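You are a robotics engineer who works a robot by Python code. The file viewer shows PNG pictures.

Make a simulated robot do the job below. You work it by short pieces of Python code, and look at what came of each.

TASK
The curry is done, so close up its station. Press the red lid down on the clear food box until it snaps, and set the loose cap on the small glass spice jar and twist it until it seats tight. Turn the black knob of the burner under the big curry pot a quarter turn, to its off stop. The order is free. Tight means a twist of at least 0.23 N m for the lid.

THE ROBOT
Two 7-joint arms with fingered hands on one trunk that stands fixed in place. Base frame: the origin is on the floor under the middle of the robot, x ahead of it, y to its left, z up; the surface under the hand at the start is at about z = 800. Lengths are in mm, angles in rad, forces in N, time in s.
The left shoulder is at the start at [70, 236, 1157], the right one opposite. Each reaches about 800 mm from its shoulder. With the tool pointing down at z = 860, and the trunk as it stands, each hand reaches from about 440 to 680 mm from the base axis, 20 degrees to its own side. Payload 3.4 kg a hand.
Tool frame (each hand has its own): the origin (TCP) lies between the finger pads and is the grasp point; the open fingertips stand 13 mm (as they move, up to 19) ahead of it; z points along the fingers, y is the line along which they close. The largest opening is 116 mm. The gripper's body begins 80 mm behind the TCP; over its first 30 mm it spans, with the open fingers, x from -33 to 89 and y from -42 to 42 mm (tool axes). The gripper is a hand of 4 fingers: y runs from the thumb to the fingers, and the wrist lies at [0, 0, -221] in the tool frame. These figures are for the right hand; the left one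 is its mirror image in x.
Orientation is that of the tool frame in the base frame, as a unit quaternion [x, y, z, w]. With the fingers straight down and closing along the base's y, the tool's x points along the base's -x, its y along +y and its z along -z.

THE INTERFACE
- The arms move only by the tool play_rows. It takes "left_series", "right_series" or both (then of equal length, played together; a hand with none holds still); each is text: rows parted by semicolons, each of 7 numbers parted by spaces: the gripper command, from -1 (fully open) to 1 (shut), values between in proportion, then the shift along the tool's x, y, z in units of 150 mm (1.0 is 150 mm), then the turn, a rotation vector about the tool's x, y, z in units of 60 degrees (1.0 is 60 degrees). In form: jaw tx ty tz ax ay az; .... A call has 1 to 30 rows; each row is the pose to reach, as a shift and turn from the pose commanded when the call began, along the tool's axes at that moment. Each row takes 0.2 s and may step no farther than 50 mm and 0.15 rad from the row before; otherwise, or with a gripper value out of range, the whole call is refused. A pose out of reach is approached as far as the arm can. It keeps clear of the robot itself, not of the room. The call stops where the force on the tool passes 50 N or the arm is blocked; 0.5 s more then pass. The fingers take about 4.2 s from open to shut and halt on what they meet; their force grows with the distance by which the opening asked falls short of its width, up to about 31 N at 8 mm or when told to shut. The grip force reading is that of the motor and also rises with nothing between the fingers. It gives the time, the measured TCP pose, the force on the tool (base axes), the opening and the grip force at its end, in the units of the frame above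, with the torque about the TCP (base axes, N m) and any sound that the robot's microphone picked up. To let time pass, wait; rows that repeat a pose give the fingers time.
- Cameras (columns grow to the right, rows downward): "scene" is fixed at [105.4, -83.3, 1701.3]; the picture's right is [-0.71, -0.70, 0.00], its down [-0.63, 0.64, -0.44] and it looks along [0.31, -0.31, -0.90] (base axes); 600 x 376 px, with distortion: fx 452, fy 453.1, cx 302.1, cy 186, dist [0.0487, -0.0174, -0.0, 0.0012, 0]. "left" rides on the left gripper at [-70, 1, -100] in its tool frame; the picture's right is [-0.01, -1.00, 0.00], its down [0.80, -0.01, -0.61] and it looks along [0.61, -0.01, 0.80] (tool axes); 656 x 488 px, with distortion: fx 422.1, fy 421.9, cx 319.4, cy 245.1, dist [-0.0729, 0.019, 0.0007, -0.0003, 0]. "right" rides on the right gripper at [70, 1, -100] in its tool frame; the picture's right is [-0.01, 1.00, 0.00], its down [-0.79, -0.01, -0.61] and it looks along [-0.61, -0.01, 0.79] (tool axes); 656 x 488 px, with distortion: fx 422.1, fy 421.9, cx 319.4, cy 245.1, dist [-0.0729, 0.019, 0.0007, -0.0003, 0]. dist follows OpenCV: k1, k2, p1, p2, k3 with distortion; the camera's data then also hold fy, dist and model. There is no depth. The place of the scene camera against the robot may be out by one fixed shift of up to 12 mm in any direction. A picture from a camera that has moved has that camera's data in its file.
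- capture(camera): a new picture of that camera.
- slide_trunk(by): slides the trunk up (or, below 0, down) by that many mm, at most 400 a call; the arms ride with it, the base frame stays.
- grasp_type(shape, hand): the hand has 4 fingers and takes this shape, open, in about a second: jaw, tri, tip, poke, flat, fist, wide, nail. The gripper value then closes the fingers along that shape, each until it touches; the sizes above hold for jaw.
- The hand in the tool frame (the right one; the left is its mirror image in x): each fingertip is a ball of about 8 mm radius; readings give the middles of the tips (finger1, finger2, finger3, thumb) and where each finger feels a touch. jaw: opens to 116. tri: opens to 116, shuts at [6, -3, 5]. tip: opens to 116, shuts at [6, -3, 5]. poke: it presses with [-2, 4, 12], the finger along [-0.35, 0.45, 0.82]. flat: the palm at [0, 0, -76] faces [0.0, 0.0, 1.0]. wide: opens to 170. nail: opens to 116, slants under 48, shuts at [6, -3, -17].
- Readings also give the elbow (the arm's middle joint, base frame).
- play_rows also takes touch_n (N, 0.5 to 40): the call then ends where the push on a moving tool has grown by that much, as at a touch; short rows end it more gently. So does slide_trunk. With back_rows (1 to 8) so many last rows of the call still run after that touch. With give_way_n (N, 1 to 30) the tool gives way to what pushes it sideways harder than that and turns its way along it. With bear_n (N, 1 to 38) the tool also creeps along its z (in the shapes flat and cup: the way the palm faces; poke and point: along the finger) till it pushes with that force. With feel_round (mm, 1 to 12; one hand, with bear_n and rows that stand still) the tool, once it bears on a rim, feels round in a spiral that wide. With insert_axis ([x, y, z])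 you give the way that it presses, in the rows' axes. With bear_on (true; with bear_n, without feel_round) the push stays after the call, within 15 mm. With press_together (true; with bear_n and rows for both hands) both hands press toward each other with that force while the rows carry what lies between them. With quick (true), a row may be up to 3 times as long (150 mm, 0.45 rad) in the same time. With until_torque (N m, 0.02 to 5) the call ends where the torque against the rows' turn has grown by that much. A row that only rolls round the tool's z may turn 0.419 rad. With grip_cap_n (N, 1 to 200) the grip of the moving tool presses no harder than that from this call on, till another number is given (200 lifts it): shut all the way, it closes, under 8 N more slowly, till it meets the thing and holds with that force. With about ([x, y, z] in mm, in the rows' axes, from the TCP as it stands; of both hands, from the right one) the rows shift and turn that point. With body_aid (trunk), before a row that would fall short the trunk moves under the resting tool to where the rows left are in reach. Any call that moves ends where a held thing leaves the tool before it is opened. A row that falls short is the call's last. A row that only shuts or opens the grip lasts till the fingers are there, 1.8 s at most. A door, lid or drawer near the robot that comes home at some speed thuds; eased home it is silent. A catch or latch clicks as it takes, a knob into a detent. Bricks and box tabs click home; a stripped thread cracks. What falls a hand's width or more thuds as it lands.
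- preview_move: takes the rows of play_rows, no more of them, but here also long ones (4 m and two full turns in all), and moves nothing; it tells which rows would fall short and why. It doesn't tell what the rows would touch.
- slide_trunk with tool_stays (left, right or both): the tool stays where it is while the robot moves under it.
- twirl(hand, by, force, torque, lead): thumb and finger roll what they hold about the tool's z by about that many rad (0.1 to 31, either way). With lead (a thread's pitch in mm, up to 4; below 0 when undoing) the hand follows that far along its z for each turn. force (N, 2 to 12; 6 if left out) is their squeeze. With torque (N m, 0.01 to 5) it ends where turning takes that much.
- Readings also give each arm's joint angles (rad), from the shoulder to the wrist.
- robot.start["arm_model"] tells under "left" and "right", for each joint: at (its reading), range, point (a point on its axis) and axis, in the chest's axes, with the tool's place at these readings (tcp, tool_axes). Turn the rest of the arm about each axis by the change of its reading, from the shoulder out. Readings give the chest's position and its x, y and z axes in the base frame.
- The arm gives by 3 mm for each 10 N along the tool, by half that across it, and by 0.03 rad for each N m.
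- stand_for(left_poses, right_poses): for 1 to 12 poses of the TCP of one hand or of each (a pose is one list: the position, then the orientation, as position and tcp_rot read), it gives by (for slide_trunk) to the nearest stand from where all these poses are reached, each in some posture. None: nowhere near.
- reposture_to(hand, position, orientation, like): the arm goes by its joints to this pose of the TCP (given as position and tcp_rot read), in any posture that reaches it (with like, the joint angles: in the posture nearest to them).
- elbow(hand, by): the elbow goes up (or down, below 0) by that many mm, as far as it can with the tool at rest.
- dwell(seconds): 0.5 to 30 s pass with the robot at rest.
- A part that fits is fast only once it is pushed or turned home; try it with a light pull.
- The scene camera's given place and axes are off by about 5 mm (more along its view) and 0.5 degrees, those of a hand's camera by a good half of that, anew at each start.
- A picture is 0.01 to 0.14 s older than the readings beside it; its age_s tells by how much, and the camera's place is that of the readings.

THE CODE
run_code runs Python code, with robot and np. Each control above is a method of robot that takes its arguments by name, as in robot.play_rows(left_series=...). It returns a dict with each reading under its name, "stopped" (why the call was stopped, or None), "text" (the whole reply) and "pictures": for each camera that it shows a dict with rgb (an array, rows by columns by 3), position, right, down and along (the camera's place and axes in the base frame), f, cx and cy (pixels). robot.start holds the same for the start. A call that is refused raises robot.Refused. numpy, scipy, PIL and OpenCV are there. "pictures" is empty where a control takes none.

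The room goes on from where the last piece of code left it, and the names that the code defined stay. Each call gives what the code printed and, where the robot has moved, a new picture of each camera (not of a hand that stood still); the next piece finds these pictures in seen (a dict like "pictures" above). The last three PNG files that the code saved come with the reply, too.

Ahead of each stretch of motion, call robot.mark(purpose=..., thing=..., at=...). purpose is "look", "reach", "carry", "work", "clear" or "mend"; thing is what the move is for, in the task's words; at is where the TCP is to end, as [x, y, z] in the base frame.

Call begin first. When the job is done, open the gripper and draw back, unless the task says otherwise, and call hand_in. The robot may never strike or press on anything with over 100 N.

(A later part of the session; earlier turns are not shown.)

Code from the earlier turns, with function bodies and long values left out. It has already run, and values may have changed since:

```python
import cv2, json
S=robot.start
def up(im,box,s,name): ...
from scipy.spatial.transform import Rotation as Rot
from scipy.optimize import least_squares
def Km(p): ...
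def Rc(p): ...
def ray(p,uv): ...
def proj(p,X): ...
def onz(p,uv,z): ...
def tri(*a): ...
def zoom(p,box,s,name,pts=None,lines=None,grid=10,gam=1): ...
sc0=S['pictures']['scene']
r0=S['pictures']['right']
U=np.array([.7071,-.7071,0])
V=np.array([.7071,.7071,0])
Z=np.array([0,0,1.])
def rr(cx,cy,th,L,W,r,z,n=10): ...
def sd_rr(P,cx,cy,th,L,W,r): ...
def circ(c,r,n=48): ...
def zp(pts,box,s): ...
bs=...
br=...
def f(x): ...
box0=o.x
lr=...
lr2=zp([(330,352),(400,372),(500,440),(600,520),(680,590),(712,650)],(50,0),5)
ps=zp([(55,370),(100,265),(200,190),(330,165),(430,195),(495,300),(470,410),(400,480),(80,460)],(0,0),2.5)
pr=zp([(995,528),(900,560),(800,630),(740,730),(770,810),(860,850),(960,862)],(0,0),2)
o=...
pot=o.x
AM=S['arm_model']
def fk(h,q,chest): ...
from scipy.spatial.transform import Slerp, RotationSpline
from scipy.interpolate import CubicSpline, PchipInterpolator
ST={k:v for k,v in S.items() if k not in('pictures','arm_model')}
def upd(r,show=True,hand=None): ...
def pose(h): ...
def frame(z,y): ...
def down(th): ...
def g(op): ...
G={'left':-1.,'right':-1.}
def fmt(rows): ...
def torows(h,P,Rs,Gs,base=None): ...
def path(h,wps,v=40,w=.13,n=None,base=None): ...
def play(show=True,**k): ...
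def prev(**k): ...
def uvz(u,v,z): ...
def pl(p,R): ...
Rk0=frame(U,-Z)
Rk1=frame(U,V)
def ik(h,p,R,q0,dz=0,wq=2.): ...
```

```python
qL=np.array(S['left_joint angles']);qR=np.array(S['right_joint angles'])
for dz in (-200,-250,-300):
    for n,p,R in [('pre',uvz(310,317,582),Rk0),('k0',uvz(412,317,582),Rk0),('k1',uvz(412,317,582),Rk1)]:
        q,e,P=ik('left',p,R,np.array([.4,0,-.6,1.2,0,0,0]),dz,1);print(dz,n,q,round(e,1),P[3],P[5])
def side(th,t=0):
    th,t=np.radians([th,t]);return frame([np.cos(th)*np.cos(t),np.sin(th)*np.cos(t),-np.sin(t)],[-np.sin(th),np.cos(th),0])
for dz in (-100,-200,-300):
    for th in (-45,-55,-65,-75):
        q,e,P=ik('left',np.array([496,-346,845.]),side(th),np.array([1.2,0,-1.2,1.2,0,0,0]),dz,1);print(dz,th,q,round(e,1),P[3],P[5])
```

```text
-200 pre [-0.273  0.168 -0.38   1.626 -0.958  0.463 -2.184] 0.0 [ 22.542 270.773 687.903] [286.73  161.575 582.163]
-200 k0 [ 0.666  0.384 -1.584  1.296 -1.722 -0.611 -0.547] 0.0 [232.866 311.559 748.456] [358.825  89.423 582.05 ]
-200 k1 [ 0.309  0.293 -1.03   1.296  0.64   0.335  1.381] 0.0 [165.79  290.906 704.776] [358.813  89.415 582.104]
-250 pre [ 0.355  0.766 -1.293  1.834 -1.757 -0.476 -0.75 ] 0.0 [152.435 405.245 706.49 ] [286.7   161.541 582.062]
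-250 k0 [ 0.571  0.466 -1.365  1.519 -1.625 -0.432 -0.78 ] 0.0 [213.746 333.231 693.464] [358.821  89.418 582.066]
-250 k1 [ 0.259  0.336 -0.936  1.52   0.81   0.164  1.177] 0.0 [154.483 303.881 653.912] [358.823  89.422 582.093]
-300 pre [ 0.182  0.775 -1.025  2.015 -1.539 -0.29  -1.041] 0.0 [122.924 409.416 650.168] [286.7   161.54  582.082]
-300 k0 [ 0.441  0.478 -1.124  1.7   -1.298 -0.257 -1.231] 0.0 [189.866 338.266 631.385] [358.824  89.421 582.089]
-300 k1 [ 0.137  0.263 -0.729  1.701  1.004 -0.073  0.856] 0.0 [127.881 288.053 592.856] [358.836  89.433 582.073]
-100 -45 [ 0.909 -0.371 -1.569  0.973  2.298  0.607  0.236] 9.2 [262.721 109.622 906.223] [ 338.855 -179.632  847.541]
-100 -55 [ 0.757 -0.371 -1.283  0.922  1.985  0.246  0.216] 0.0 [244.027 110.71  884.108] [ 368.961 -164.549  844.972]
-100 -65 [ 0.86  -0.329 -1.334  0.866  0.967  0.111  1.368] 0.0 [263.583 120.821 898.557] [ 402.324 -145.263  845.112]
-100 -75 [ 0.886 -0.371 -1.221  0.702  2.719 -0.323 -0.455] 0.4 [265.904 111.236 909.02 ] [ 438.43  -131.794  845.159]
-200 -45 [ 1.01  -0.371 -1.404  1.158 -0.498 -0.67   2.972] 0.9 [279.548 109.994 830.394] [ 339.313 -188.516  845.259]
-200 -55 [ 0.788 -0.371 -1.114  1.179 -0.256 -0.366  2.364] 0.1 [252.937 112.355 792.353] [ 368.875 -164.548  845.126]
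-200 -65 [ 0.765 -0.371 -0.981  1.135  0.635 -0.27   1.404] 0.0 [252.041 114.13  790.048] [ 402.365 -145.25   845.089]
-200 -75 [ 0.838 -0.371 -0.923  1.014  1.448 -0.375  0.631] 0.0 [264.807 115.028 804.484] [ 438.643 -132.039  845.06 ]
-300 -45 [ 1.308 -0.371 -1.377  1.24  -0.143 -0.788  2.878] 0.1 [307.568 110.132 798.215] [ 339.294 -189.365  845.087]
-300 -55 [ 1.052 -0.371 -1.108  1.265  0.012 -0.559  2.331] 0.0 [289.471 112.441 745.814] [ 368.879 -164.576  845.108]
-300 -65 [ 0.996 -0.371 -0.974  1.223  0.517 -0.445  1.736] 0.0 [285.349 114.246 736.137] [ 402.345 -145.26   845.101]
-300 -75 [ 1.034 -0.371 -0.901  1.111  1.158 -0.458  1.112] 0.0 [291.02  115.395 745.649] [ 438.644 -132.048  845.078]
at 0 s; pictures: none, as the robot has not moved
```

```python
robot.mark(purpose='reach',thing='red lid',at=[369,-429,991])
r=upd(robot.slide_trunk(by=-120))
```

```text
time_s: 2.0
left_position: [342.3, -66.5, 972.4]
left_tcp_rot: [-0.001, 1.0, 0.0, 0.0]
left_wrist_force: [0.2, -0.4, -1.3]
left_ft_torque: [0.0, -0.03, 0.02]
left_opening: 116.2
left_finger_force: 0.0
left_shape: jaw
left_fingertips: [[-18.8, 65.7, 5.0], [19.5, 66.4, 4.2], [19.7, -65.6, 5.6], [-19.1, -66.4, 4.6]]
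left_joint angles: [1.738, 0.051, -1.232, 1.653, -1.365, 1.897, 0.094]
left_elbow: [335.5, 221.3, 1090.3]
right_position: [368.0, -430.1, 990.4]
right_tcp_rot: [-0.001, 1.0, 0.002, -0.001]
right_wrist_force: [0.1, 0.2, 0.5]
right_ft_torque: [0.01, 0.01, -0.02]
right_opening: 116.0
right_finger_force: 0.0
right_shape: jaw
right_fingertips: [[18.8, 66.5, 4.9], [-19.0, 65.9, 5.5], [-18.4, -66.8, 5.2], [19.4, -66.1, 4.8]]
right_joint angles: [0.204, 2.285, -0.122, 1.845, -0.864, 1.503, 1.698]
right_elbow: [62.6, -442.0, 1213.6]
trunk travel left (down, up): [-543.0, 397.0]
chest position: [1.6, -0.5, 1036.1]
at 2 s; pictures: scene, right, left
```

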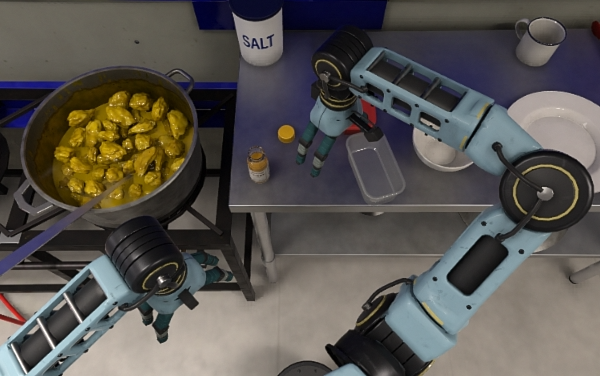

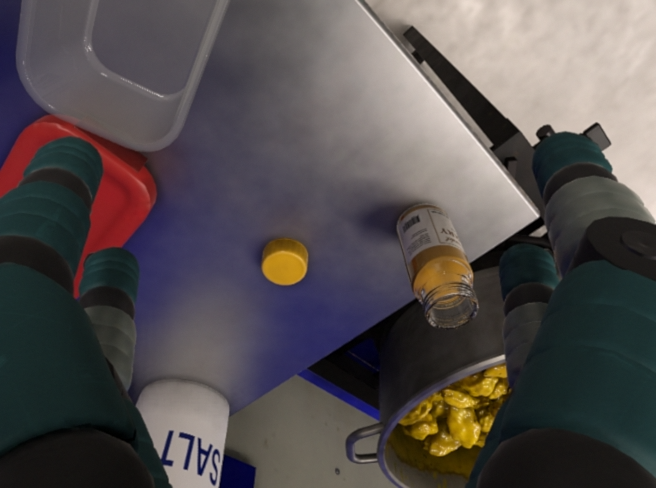

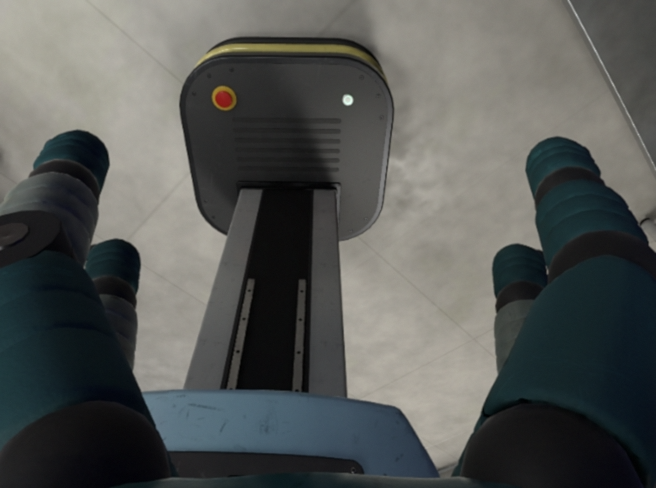

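```python
sc1=seen['scene'];r1=seen['right']
zoom(sc1,(0,140,270,376),5,'a.png',gam=.7,grid=20)
zoom(sc0,(0,140,270,376),5,'b.png',gam=.7,grid=20)
for z in (750,800,850,900,950,1000,1050): print(z,onz(sc1,[(128,176),(85,207),(0,268)],z))
```

```text
750 [[ 740.832 -141.762  750.   ]
 [ 744.206  -27.134  750.   ]
 [ 750.303  175.925  750.   ]]
800 [[ 707.434 -138.689  800.   ]
 [ 710.631  -30.086  800.   ]
 [ 716.408  162.3    800.   ]]
850 [[ 674.036 -135.617  850.   ]
 [ 677.055  -33.038  850.   ]
 [ 682.512  148.675  850.   ]]
900 [[ 640.638 -132.544  900.   ]
 [ 643.48   -35.99   900.   ]
 [ 648.616  135.051  900.   ]]
950 [[ 607.24  -129.471  950.   ]
 [ 609.904  -38.942  950.   ]
 [ 614.72   121.426  950.   ]]
1000 [[ 573.842 -126.398 1000.   ]
 [ 576.329  -41.894 1000.   ]
 [ 580.824  107.801 1000.   ]]
1050 [[ 540.444 -123.326 1050.   ]
 [ 542.754  -44.846 1050.   ]
 [ 546.928   94.176 1050.   ]]
at 2 s; pictures: a.png, b.png
```

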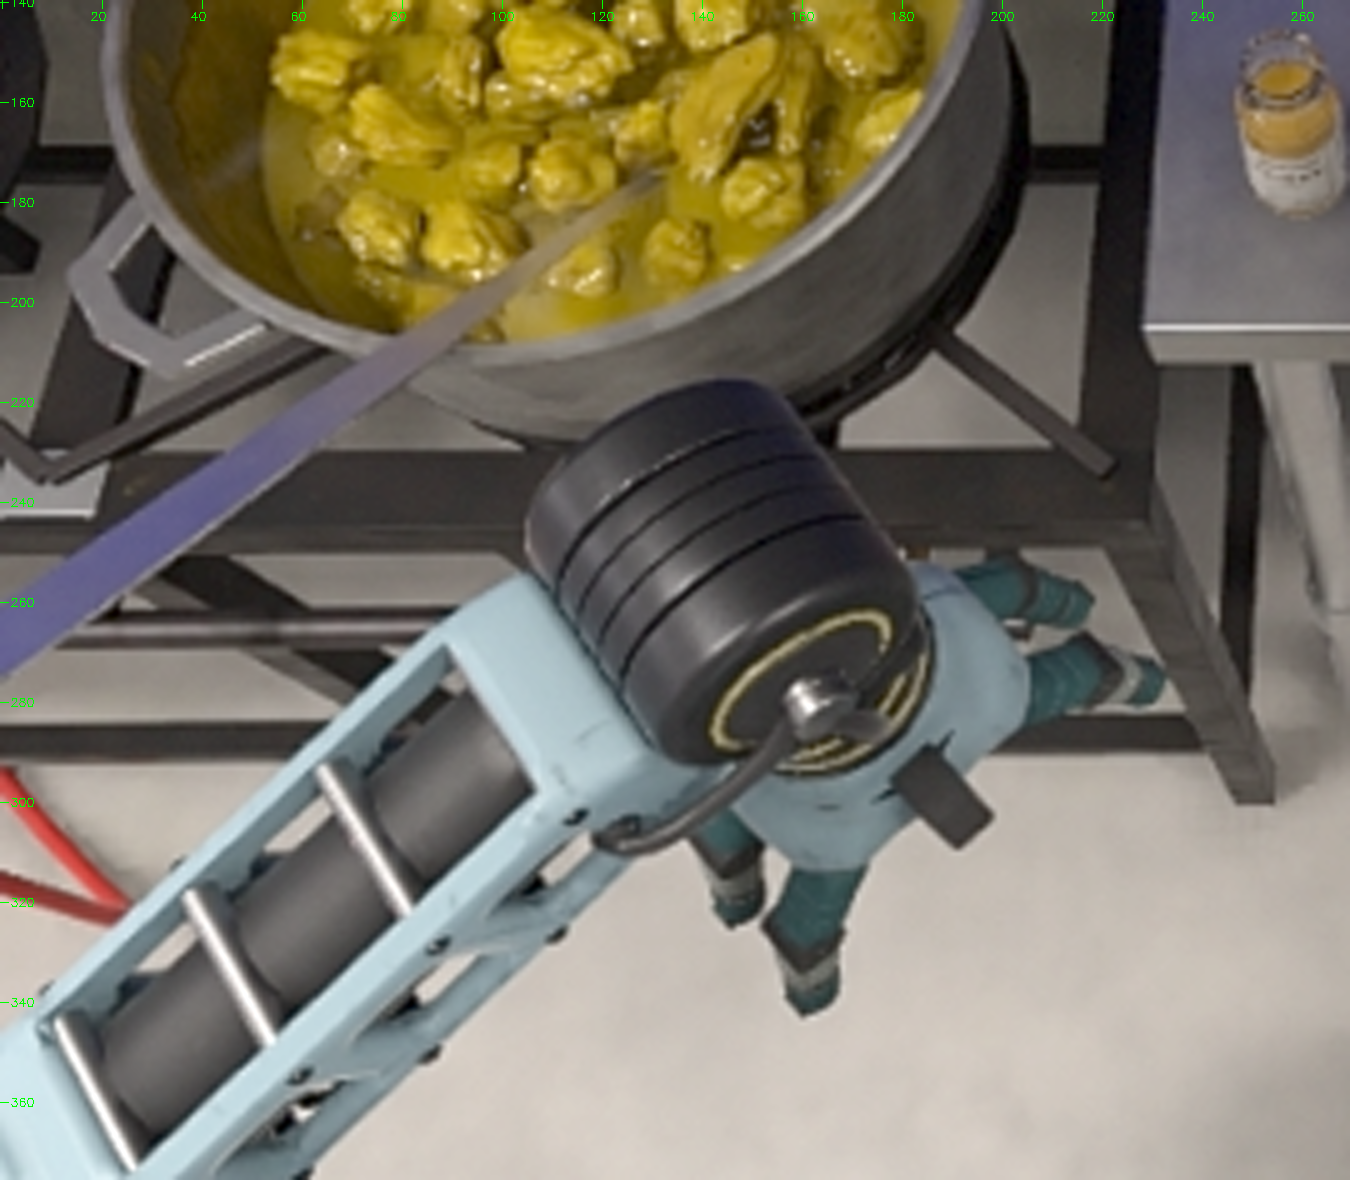

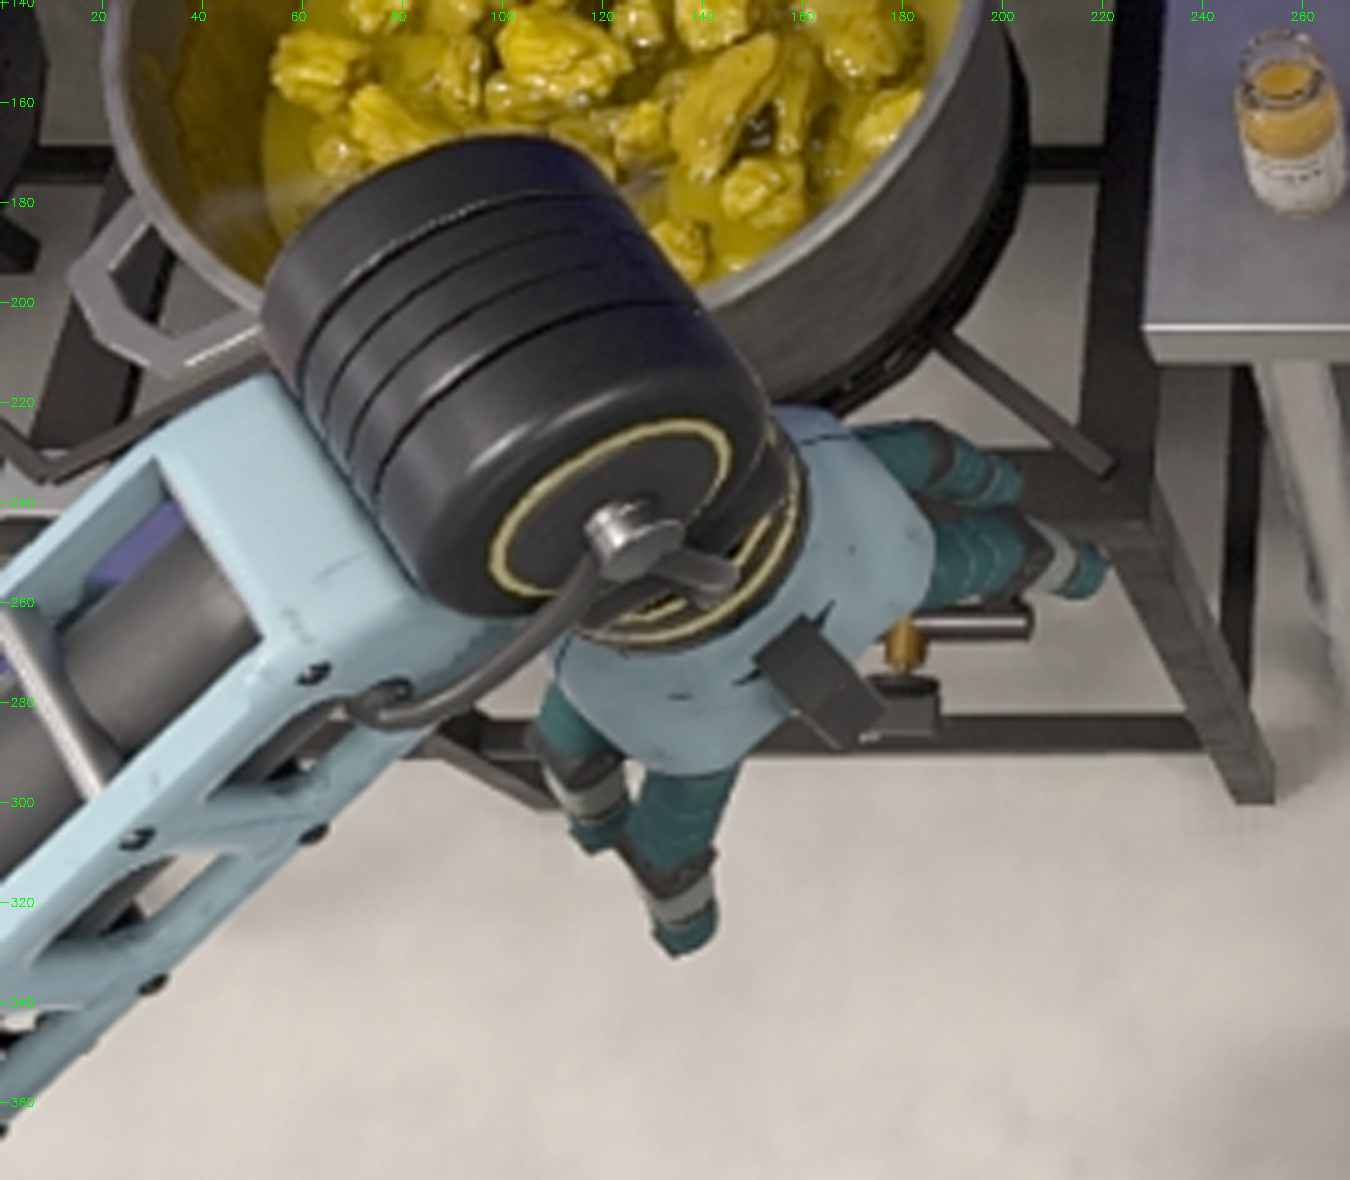

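```python
tp=uvz(545,-150,975);tR=down(-.66)
rows=path('right',[(tp,tR,-1)])
prev(right=rows)
robot.mark(purpose='reach',thing='red lid',at=list(map(float,tp)))
r=play(right=rows)
print(tp,tR.as_quat())
```

```text
{'right': 7} every row is in reach
right fingertips at the last pose, as now bent (base frame): [[304.0, -426.0, 971.0], [334.0, -450.0, 971.0], [253.0, -554.0, 971.0], [223.0, -531.0, 971.0]]
time_s: 4.3
right_position: [280.3, -491.0, 974.9]
right_tcp_rot: [0.326, 0.946, -0.002, 0.002]
right_wrist_force: [-0.6, 0.2, 0.1]
right_ft_torque: [-0.01, -0.01, 0.01]
right_opening: 116.0
right_finger_force: 0.1
right_shape: jaw
right_fingertips: [[18.8, 66.5, 4.9], [-19.0, 65.9, 5.5], [-18.4, -66.8, 5.2], [19.4, -66.1, 4.8]]
right_joint angles: [0.695, 2.325, -0.595, 1.986, -0.972, 1.553, 2.176]
right_elbow: [-23.0, -445.3, 1186.7]
right joints allow a turn about the tool's z of: [0.873, -5.236]
trunk travel left (down, up): [-543.0, 397.0]
chest position: [2.4, -2.2, 1038.1]
[ 279.304 -491.434  975.   ] [0.324 0.946 0.    0.   ]
at 4 s; pictures: scene, right
```

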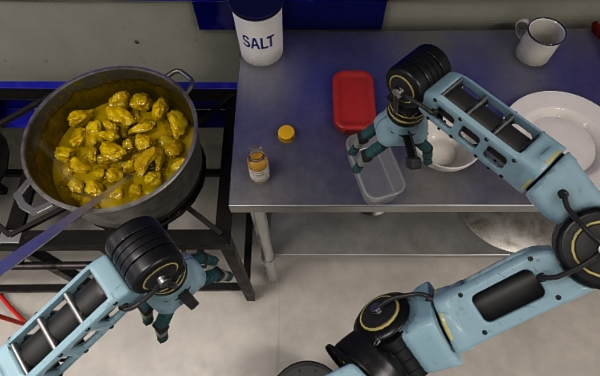

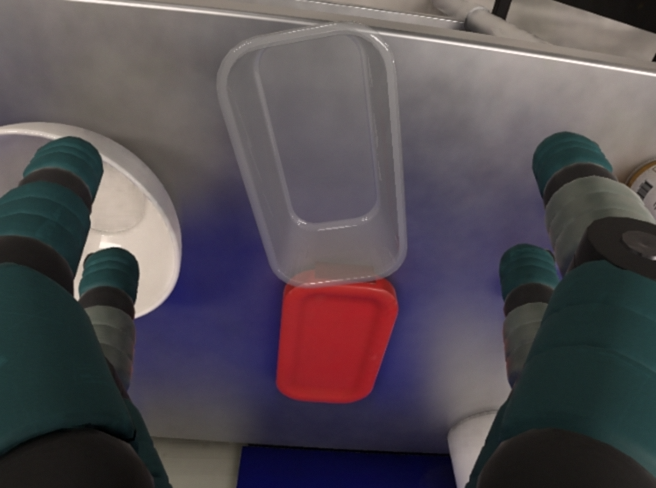

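```python
sc2=seen['scene'];r2=seen['right']
def avgcap(cam,n=6):
    ps=[robot.capture(camera=cam)['pictures'][cam] for _ in range(n)]
    p=dict(ps[0]);p['rgb']=np.mean([q['rgb'] for q in ps],0).round().astype(np.uint8);print(np.std([q['rgb'] for q in ps],0).mean());return p
zoom(r2,(200,10,420,300),4,'a.png',lines=[rr(*box0[:7])],grid=20)
zoom(r2,(260,255,415,415),7,'b.png',lines=[rr(479.663,-640.416,-0.795,172.575,100.757,27.761,818)])
zoom(r1,(0,0,240,300),4,'c.png',lines=[rr(*box0[:7]),rr(479.663,-640.416,-0.795,172.575,100.757,27.761,818)],grid=20)
for p in (r0,r1,r2):print({a:b for a,b in p.items() if a in('position','right','down','along')})
```

```text
{'position': array([ 298.4, -428.9, 1208.9]), 'right': array([0.01, 1.  , 0.  ]), 'down': array([ 0.796, -0.008,  0.606]), 'along': array([ 0.606, -0.006, -0.796])}
{'position': array([ 298.8, -430. , 1090.4]), 'right': array([0.007, 1.   , 0.003]), 'down': array([ 0.796, -0.007,  0.605]), 'along': array([ 0.605, -0.002, -0.796])}
{'position': array([ 223.3, -445.9, 1075.2]), 'right': array([ 0.622,  0.783, -0.003]), 'down': array([ 0.621, -0.491,  0.611]), 'along': array([ 0.476, -0.382, -0.792])}
at 4 s; pictures: a.png, b.png, c.png
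```

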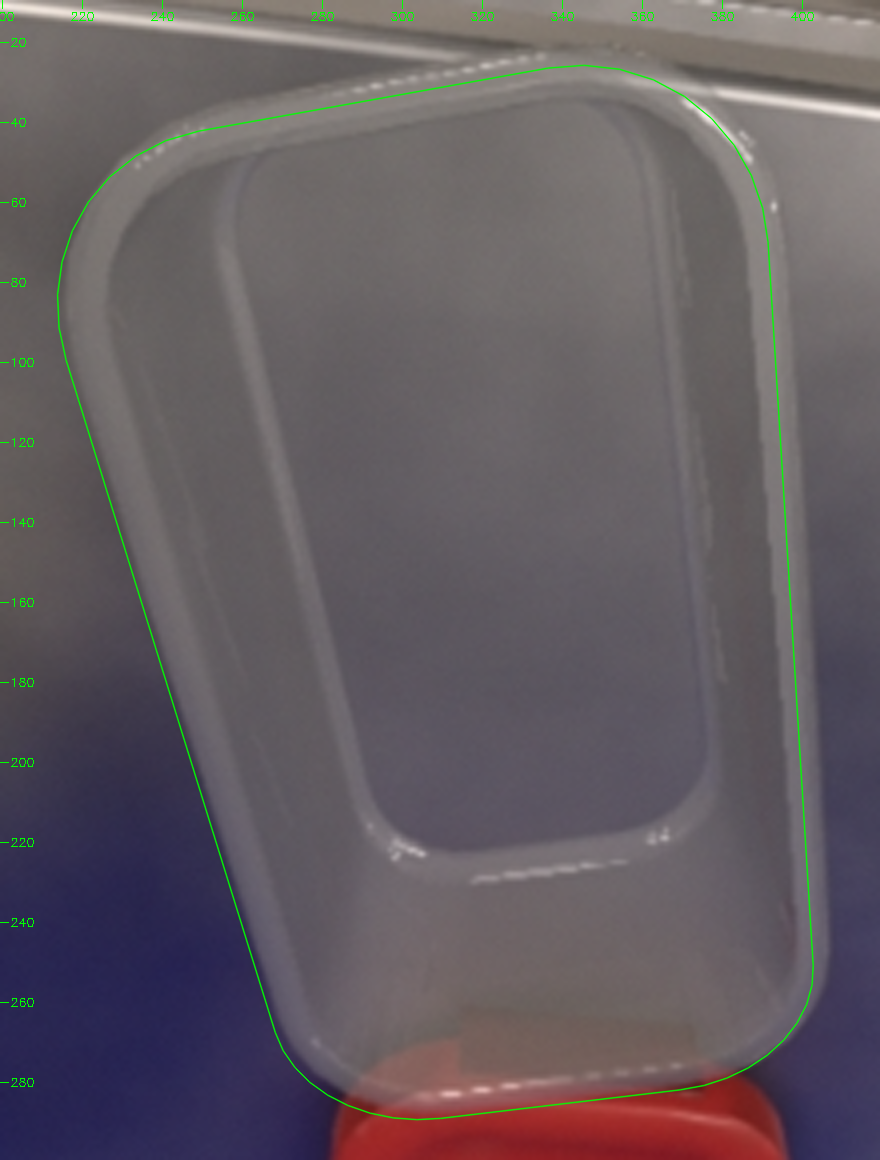

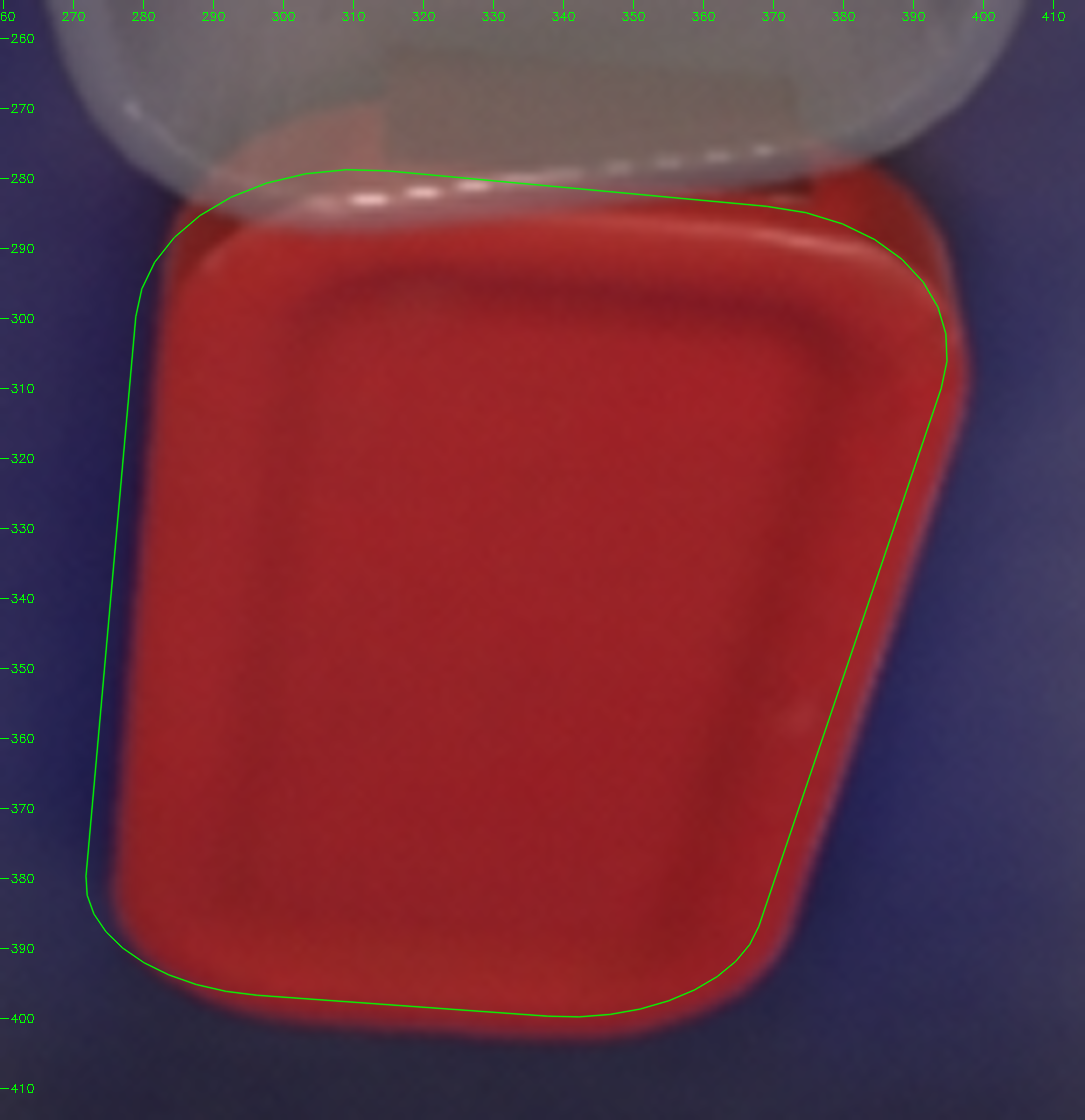

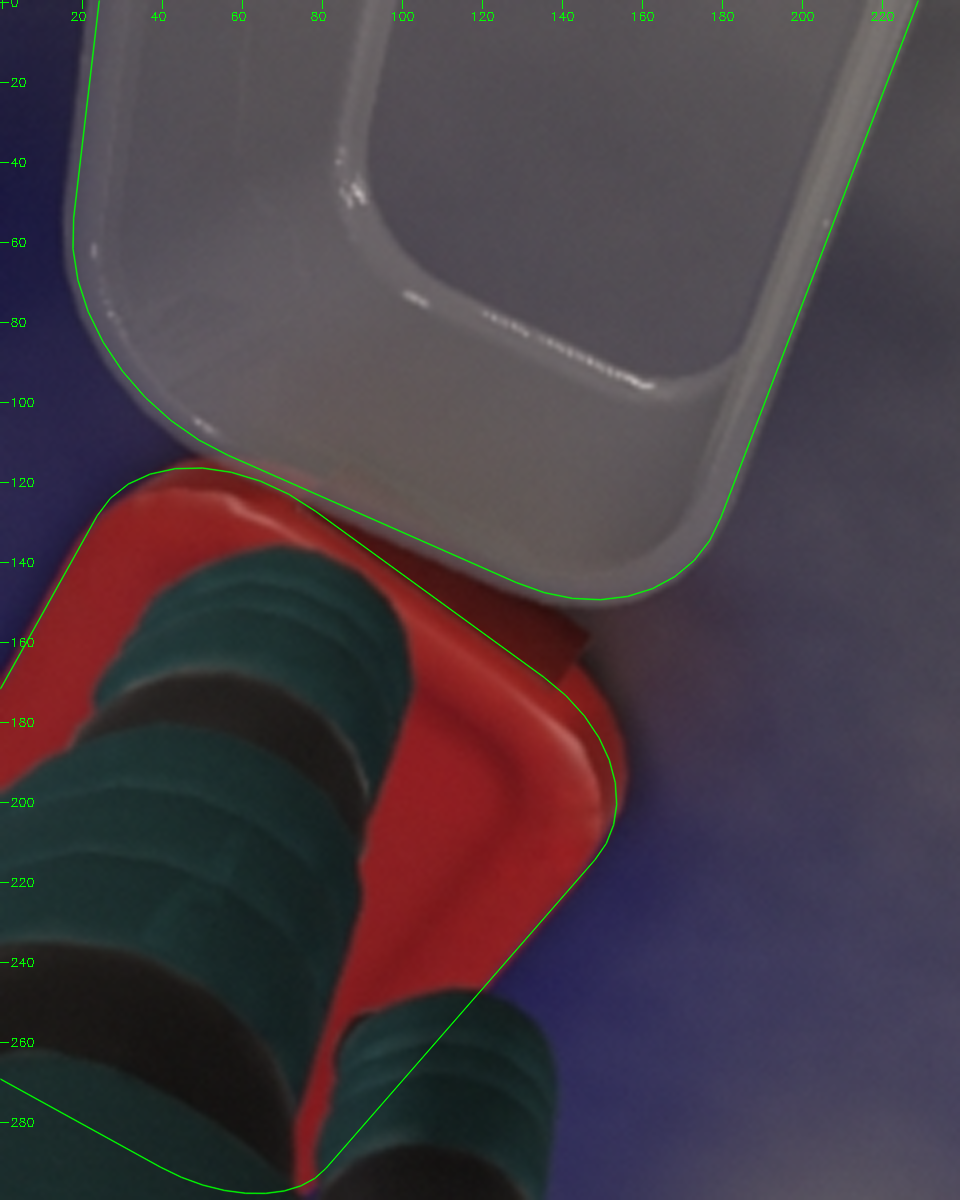

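```python
from scipy.ndimage import map_coordinates, gaussian_filter, gaussian_filter1d
from scipy.spatial import ConvexHull
def adj(p,c,e=np.zeros(6)):
    R=Rc(p);u_,_,vt=np.linalg.svd(R);R=u_@vt
    pos=p['position']+R@c[:3]+e[:3];R=Rot.from_rotvec(e[3:]*1e-3).as_matrix()@R@Rot.from_rotvec(c[3:]*1e-3).as_matrix()
    q=dict(p);q.update(position=pos,right=R[:,0],down=R[:,1],along=R[:,2]);return q
def nproj(p,X):
    c=(X-p['position'])@Rc(p);return c[:,:2]/c[:,2:]*p['f']
def undist(p,uv): return cv2.undistortPoints(np.array(uv,float).reshape(-1,1,2),Km(p),np.array(p['dist'])).reshape(-1,2)*p['f']
def redist(p,n):
    return cv2.projectPoints(np.c_[n/p['f'],np.ones(len(n))],np.zeros(3),np.zeros(3),Km(p),np.array(p['dist']))[0].reshape(-1,2)
def hulld(H,pts):
    E=ConvexHull(H).equations;return (pts@E[:,:2].T+E[:,2]).max(1)
def outline(p,X,step=4):
    H=nproj(p,X);H=H[ConvexHull(H).vertices];H=np.r_[H,H[:1]]
    s=np.r_[0,np.cumsum(np.linalg.norm(np.diff(H,axis=0),axis=1))];t=np.arange(0,s[-1],step)
    P=redist(p,np.c_[np.interp(t,s,H[:,0]),np.interp(t,s,H[:,1])])
    T=np.roll(P,-1,0)-np.roll(P,1,0);T/=np.linalg.norm(T,axis=1)[:,None]
    return P,np.c_[T[:,1],-T[:,0]]
def chan(p,k):
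    a=p['rgb'].astype(float)
    return {'red':a[...,0]-a[...,1],'yel':a[...,0]-a[...,2],'grey':(a[...,0]+a[...,1])/2,'dark':-a.mean(2)}[k]
def edges(p,X,k,w=6,thr=2,step=4,ok=None):
    P,N=outline(p,X,step);I=gaussian_filter(chan(p,k),.7);t=np.arange(-w,w+.01,.2);out=[]
    for a,n in zip(P,N):
        q=a+t[:,None]*n
        if q.min()<1 or q[:,0].max()>I.shape[1]-2 or q[:,1].max()>I.shape[0]-2 or (ok and not ok(*a)):continue
        v=np.mean([map_coordinates(I,(q+o*np.array([n[1],-n[0]])).T[::-1],order=1) for o in(-1,0,1)],0)
        d=-gaussian_filter1d(v,3,order=1)*5;i=d.argmax()
        if d[i]>thr and 3<i<len(t)-4:out.append(q[i])
    return np.array(out)
MOD={'box':lambda x:rr(*x[:7]),
     'lid':lambda x:np.r_[rr(*x[:7]),rr(*x[:6],x[7])],
     'cap':lambda x:np.r_[circ(x[:3],x[3]),circ([x[0],x[1],x[4]],x[3])]}
OBJ={'box':np.array(box0[:7]),'lid':np.array([481,-640.4,-.795,172.5,100.7,27,818,806]),'cap':np.array([531,-462,815,19.5,800.])}
PICS={'r0':(r0,'R'),'r1':(r1,'R'),'r2':(r2,'R'),'sc0':(sc0,'S'),'sc2':(sc2,'S')}
OBS={}
for pn,on,k,w,ok in [('r0','box','grey',4,lambda u,v:not(128<u<175 and v>55)),('r1','box','grey',5,lambda u,v:not(40<u<150 and v>100)),('r2','box','grey',6,lambda u,v:not(v>272) and not(v<45 and u>300)),('sc0','box','grey',4,lambda u,v:not(v<137 and u<372) and v<195),
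 ('r0','lid','red',4,lambda u,v:not(u<108 and 130<v<222) and not(125<u<195 and v<115)),('r1','lid','red',6,lambda u,v:(u>122 and 170<v<240) or (u<35 and v<165)),('r2','lid','red',7,lambda u,v:v>288),('sc2','lid','red',4,lambda u,v:v<126),
 ('r0','cap','yel',4,None),('r1','cap','yel',5,None),('sc2','cap','yel',4,None)]:
    OBS[pn,on]=edges(PICS[pn][0],MOD[on](OBJ[on]),k,w,thr=1.5,step=3 if on=='cap' else 5,ok=ok);print(pn,on,len(OBS[pn,on]))
CAL={'R':np.zeros(6),'S':np.zeros(6),'L':np.zeros(6)};PE={}
SIG={'R':np.array([2,2,3,4,4,4.]),'L':np.array([2,2,3,4,4,4.]),'S':np.array([6,6,9,7,7,7.])}
PRI=[lambda O:[(O['cap'][4]-800)/3]]
def bundle(verbose=True):
    items=[(OBJ,k) for k in OBJ]+[(CAL,k) for k in CAL]
    for k,(p,c) in PICS.items():
        if c!='S':PE.setdefault(k,np.zeros(6));items.append((PE,k))
    UD={k:undist(PICS[k[0]][0],v) for k,v in OBS.items()}
    def setx(x):
        i=0
        for d,k in items:n=len(d[k]);d[k]=x[i:i+n].copy();i+=n
    def res():
        C={k:cam(k) for k in PICS};M={k:MOD[k](OBJ[k]) for k in OBJ}
        return {k:hulld(nproj(C[k[0]],M[k[1]]),v) for k,v in UD.items()}
    def f(x):
        setx(x);e=np.concatenate(list(res().values()));e=np.sign(e)*np.sqrt(np.log1p((e/.7)**2))*.7
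        return np.r_[e/.8,np.concatenate([CAL[k]/SIG[k] for k in CAL]),np.concatenate([v/[.6,.6,.6,2.5,2.5,2.5] for v in PE.values()]),np.concatenate([p(OBJ) for p in PRI])]
    o=least_squares(f,np.concatenate([d[k] for d,k in items]).astype(float),x_scale='jac',max_nfev=40);setx(o.x)
    sd=np.sqrt(np.diag(np.linalg.pinv(o.jac.T@o.jac)));i=0
    if verbose:
        for d,k in items:n=len(d[k]);print(k,d[k],'+-',sd[i:i+n].round(2));i+=n
        print({k:round(float(np.median(np.abs(v))),2) for k,v in res().items()})
def cam(k):
    p,c=PICS[k];return adj(p,CAL[c],PE.get(k,np.zeros(6)))
bundle()
zoom(cam('r2'),(200,10,420,410),3,'a.png',pts=np.r_[OBS['r2','box'],OBS['r2','lid']],lines=[MOD['box'](OBJ['box']),MOD['lid'](OBJ['lid'])],grid=20)
```

```text
r0 box 41
r1 box 59
r2 box 109
sc0 box 28
r0 lid 52
r1 lid 27
r2 lid 62
sc2 lid 29
r0 cap 40
r1 cap 50
sc2 cap 19
box [ 318.153 -518.128   -0.504  162.444   89.982   26.295  862.013] +- [1.56 1.71 0.   1.13 0.6  0.38 2.4 ]
lid [ 476.159 -632.782   -0.787  170.043   97.266   30.878  826.943  812.44 ] +- [2.32 2.43 0.   1.96 0.69 1.13 2.7  2.87]
cap [ 528.044 -458.771  818.358   18.833  801.064] +- [2.22 1.93 2.4  0.2  2.4 ]
R [0.961 0.553 2.157 1.022 1.014 2.895] +- [1.41 1.55 1.88 2.77 3.05 3.22]
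S [ 2.424  2.443 -1.244 -1.617  0.392 -2.537] +- [4.01 4.11 5.2  4.07 4.1  4.28]
L [ 0.  0.  0.  0. -0. -0.] +- [2. 2. 3. 4. 4. 4.]
r0 [ 0.239 -0.03   0.173 -0.166 -0.597  0.381] +- [0.53 0.52 0.55 1.88 1.81 1.64]
r1 [-0.305  0.153 -0.659  2.326  0.48  -1.16 ] +- [0.51 0.52 0.46 2.03 1.97 1.67]
r2 [ 0.101 -0.124  0.45  -0.597  1.119  0.11 ] +- [0.57 0.57 0.5  2.16 2.09 1.8 ]
{('r0', 'box'): 0.14, ('r1', 'box'): 0.17, ('r2', 'box'): 0.17, ('sc0', 'box'): 0.19, ('r0', 'lid'): 0.1, ('r1', 'lid'): 0.18, ('r2', 'lid'): 0.11, ('sc2', 'lid'): 0.11, ('r0', 'cap'): 0.14, ('r1', 'cap'): 0.17, ('sc2', 'cap'): 0.11}
at 4 s; pictures: a.png
```

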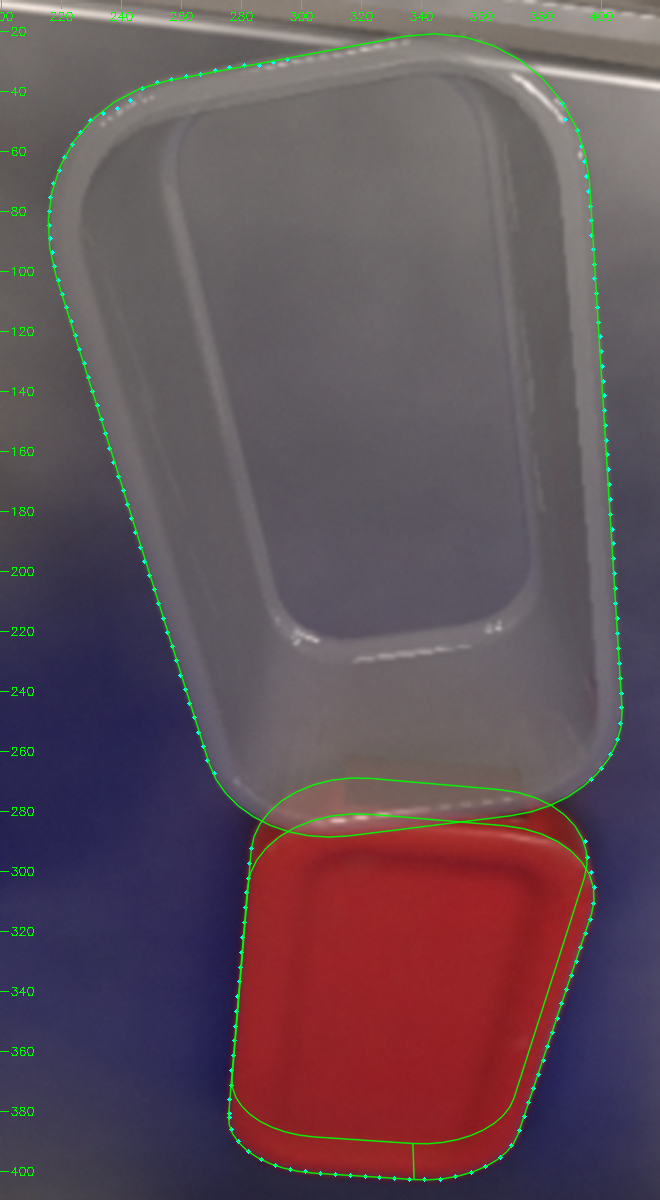

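```python
L=OBJ['lid'];dl=np.array([np.cos(L[2]),np.sin(L[2]),0])
for off in (0,8,15,25):
    gp=np.array([L[0],L[1],824])-off*dl
    rows=path('right',[(gp+[0,0,40]-10*dl,down(L[2]),-1),(gp,down(L[2]),-1)])
    print(off);prev(right=rows)
```

```text
0
{'right': 10} every row is in reach
right fingertips at the last pose, as now bent (base frame): [[508.0, -571.0, 820.0], [535.0, -598.0, 820.0], [442.0, -691.0, 820.0], [415.0, -665.0, 820.0]]
8
{'right': 9} every row is in reach
right fingertips at the last pose, as now bent (base frame): [[502.0, -566.0, 820.0], [529.0, -592.0, 820.0], [436.0, -686.0, 820.0], [409.0, -659.0, 820.0]]
15
{'right': 9} every row is in reach
right fingertips at the last pose, as now bent (base frame): [[498.0, -561.0, 820.0], [524.0, -587.0, 820.0], [431.0, -681.0, 820.0], [404.0, -654.0, 820.0]]
25
{'right': 9} every row is in reach
right fingertips at the last pose, as now bent (base frame): [[490.0, -553.0, 820.0], [517.0, -580.0, 820.0], [424.0, -674.0, 820.0], [397.0, -647.0, 820.0]]
at 4 s; pictures: scene
```

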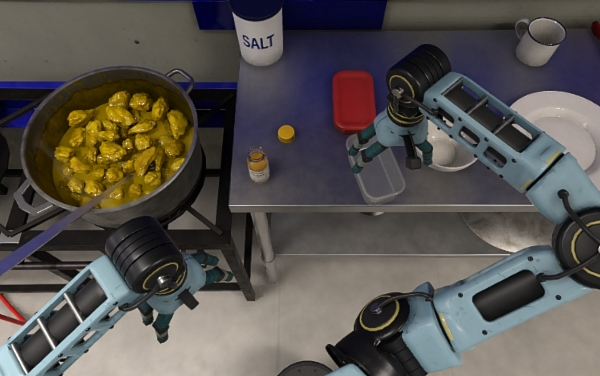

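```python
gp=np.array([L[0],L[1],824])
tp=gp+[0,0,55]-25*dl
rows=path('right',[(gp+[0,0,105]-85*dl,down(L[2]+.03),-1),(tp,down(L[2]),-1)])
robot.mark(purpose='reach',thing='red lid',at=list(map(float,tp)))
r=play(right=rows);print(tp)
```

```text
time_s: 6.5
right_position: [459.2, -612.6, 878.6]
right_tcp_rot: [0.383, 0.924, 0.001, -0.003]
right_wrist_force: [-0.1, 0.3, 0.1]
right_ft_torque: [0.02, 0.01, 0.0]
right_opening: 116.0
right_finger_force: 0.0
right_shape: jaw
right_fingertips: [[18.8, 66.5, 4.9], [-19.0, 65.9, 5.5], [-18.4, -66.8, 5.2], [19.4, -66.1, 4.8]]
right_joint angles: [-0.733, 2.138, 0.236, 0.909, -0.887, 1.417, 1.918]
right_elbow: [191.8, -463.7, 1129.0]
right joints allow a turn about the tool's z of: [1.222, -4.887]
trunk travel left (down, up): [-543.0, 397.0]
chest position: [1.9, -2.2, 1035.7]
[ 458.514 -615.072  879.   ]
at 6 s; pictures: scene, right
```

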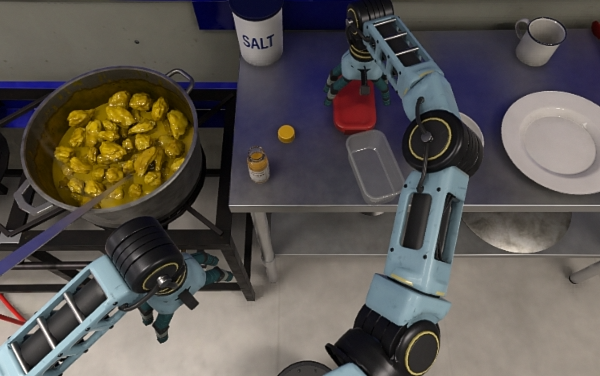

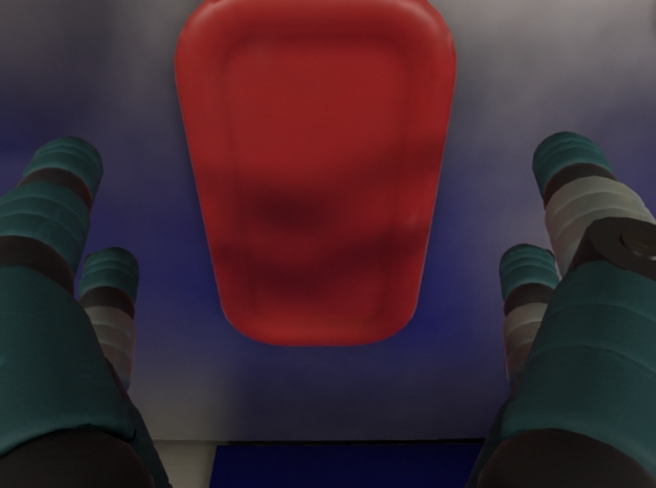

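```python
r3=seen['right'];sc3=seen['scene'];PICS['r3']=(r3,'R');PO3=pose('right')
OBS['r3','lid']=edges(cam('r3'),MOD['lid'](OBJ['lid']),'red',10,thr=1.5,step=8)
bundle()
zoom(cam('r3'),(140,0,500,370),3,'a.png',pts=OBS['r3','lid'],lines=[MOD['lid'](OBJ['lid'])],grid=20,gam=.7)
p,R=pose('right');tips=p+R.apply(ST['right_fingertips'])
def sph(pc,c,r):
    d=c-pc['position'];d/=np.linalg.norm(d);a=np.cross(d,[0.3,0.1,1]);a/=np.linalg.norm(a);b=np.cross(d,a);t=np.linspace(0,2*np.pi,40)[:,None]
    return c+r*(np.cos(t)*a+np.sin(t)*b)
zoom(cam('r3'),(0,100,656,400),2,'b.png',lines=[sph(r3,t,8) for t in tips],grid=50,gam=.6)
```

```text
box [ 319.081 -519.559   -0.503  163.412   90.395   26.448  861.222] +- [1.18 1.29 0.   0.7  0.41 0.36 2.19]
lid [ 478.215 -634.771   -0.786  170.875   97.7     30.795  826.052  811.442] +- [1.51 1.38 0.   0.91 0.37 0.51 2.15 2.23]
cap [ 529.737 -459.766  817.714   18.896  800.36 ] +- [1.76 1.57 2.28 0.18 2.27]
R [0.199 1.028 2.403 0.482 0.818 1.325] +- [1.26 1.46 1.77 2.22 2.43 2.84]
S [ 2.517  2.616 -3.685 -0.486  0.038 -3.76 ] +- [4.   4.05 4.52 3.9  3.97 3.95]
L [ 0. -0.  0. -0.  0.  0.] +- [2. 2. 3. 4. 4. 4.]
r0 [ 0.221  0.051  0.392 -0.457 -1.122  0.641] +- [0.52 0.52 0.52 1.83 1.75 1.52]
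r1 [-0.225  0.065 -0.722  2.356  0.05  -1.067] +- [0.51 0.51 0.44 1.95 1.94 1.61]
r2 [ 0.351 -0.128  0.41  -0.544  0.244  0.361] +- [0.54 0.52 0.46 2.   1.85 1.61]
r3 [-0.308  0.008 -0.098  0.46   1.528 -0.157] +- [0.55 0.55 0.53 2.07 2.1  1.91]
{('r0', 'box'): 0.14, ('r1', 'box'): 0.19, ('r2', 'box'): 0.17, ('sc0', 'box'): 0.19, ('r0', 'lid'): 0.08, ('r1', 'lid'): 0.17, ('r2', 'lid'): 0.13, ('sc2', 'lid'): 0.13, ('r0', 'cap'): 0.12, ('r1', 'cap'): 0.17, ('sc2', 'cap'): 0.09, ('r3', 'lid'): 0.1}
at 6 s; pictures: a.png, b.png
```

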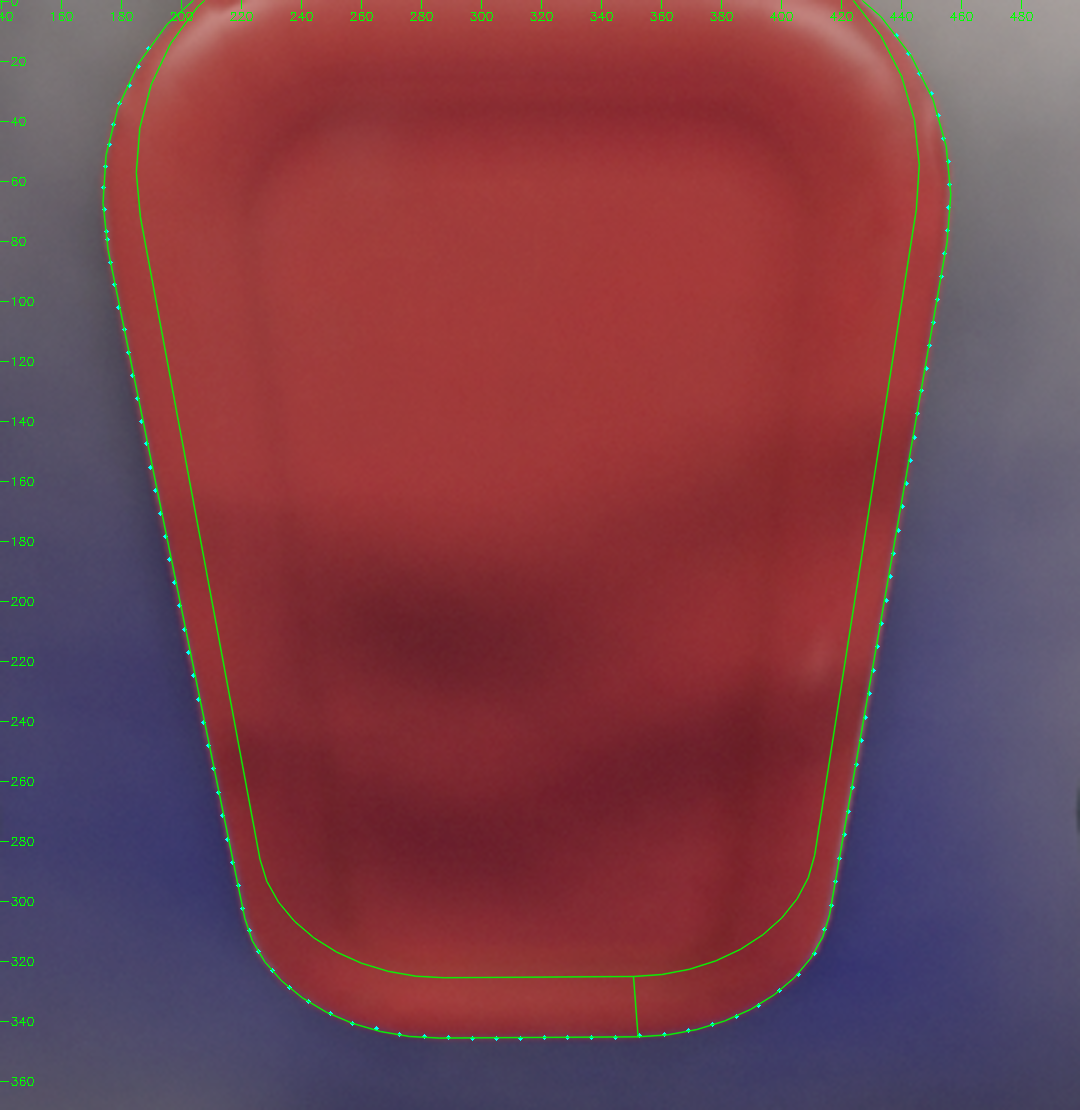

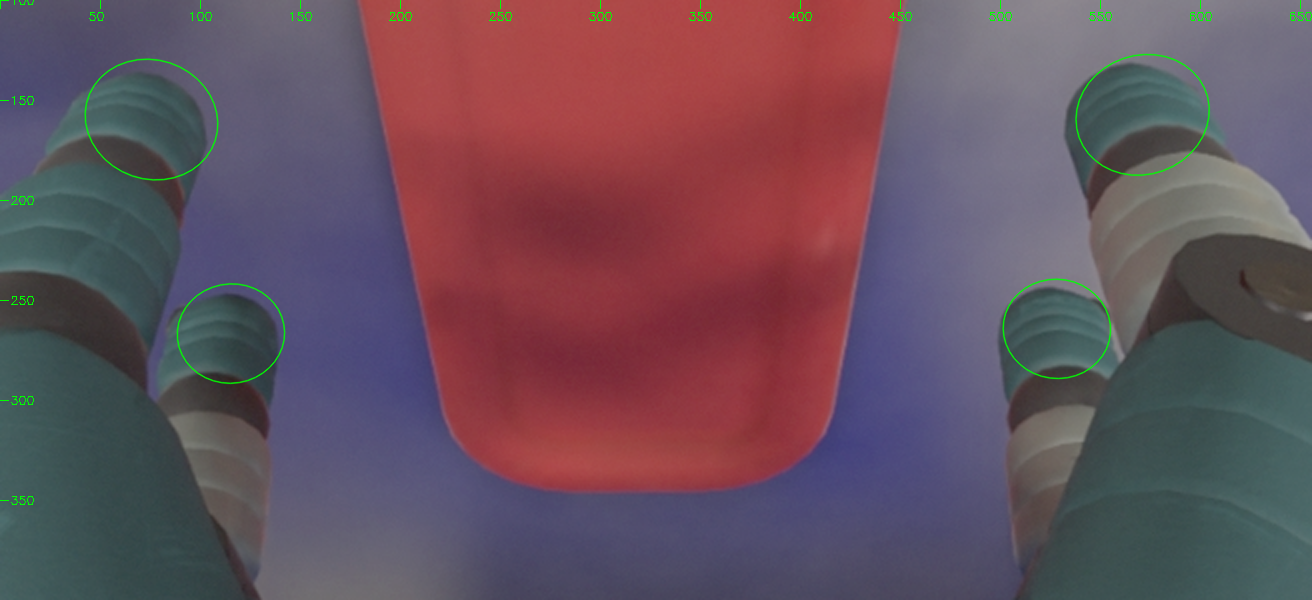

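```python
PRI.append(lambda O:[(CAL['R'][0]+.13*CAL['R'][4]-1.3)/.5])
bundle(False);L=OBJ['lid'];print(L,OBJ['box'],CAL['R'])
gp=np.array([L[0],L[1],823.5])-3*dl
robot.mark(purpose='reach',thing='red lid',at=list(map(float,gp)))
rows=path('right',[(gp+[0,0,22]-4*dl,down(L[2]),-1),(gp,down(L[2]),-1)],v=20)
r=play(right=rows,show=False);print(gp,r['right_position'],r['right_wrist_force'],r['stopped'])
if r['stopped'] is None and np.linalg.norm(r['right_wrist_force'])<3 and np.linalg.norm(pose('right')[0]-gp)<5:
    r=play(right=[[g(84),0,0,0,0,0,0]],grip_cap_n=16)
```

```text
[ 478.812 -634.14    -0.785  171.024   97.779   30.818  825.923  811.217] [ 319.439 -518.868   -0.502  163.351   90.403   26.451  861.228] [1.026 0.971 2.366 0.095 1.122 0.681]
[ 476.695 -632.015  823.5  ] [475.4, -633.7, 824.9] [-1.1, 0.6, 0.5] None
time_s: 9.6
right_position: [475.3, -633.5, 824.8]
right_tcp_rot: [0.383, 0.924, 0.0, 0.0]
right_wrist_force: [0.2, 0.4, 0.3]
right_mean force: [0.06, -0.06, 0.08]
right_ft_torque: [-0.03, -0.03, 0.02]
right_opening: 95.5
right_finger_force: 16.0
right_shape: jaw
right_fingertips: [[18.9, 54.1, 5.0], [-19.3, 53.9, 5.2], [-19.4, -54.5, 6.2], [19.5, -53.7, 4.8]]
right_touch: [[19.3, 48.2, 1.9], [-19.6, 48.9, 1.9], [-19.2, -48.0, 3.2], [18.3, -49.4, 3.0]]
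right_joint angles: [-1.073, 2.187, 0.342, 0.663, -0.744, 1.351, 1.791]
right_elbow: [227.9, -451.7, 1089.7]
right joints allow a turn about the tool's z of: [1.222, -4.712]
trunk travel left (down, up): [-543.0, 397.0]
chest position: [2.0, -2.3, 1035.7]
at 10 s; pictures: scene, right
```

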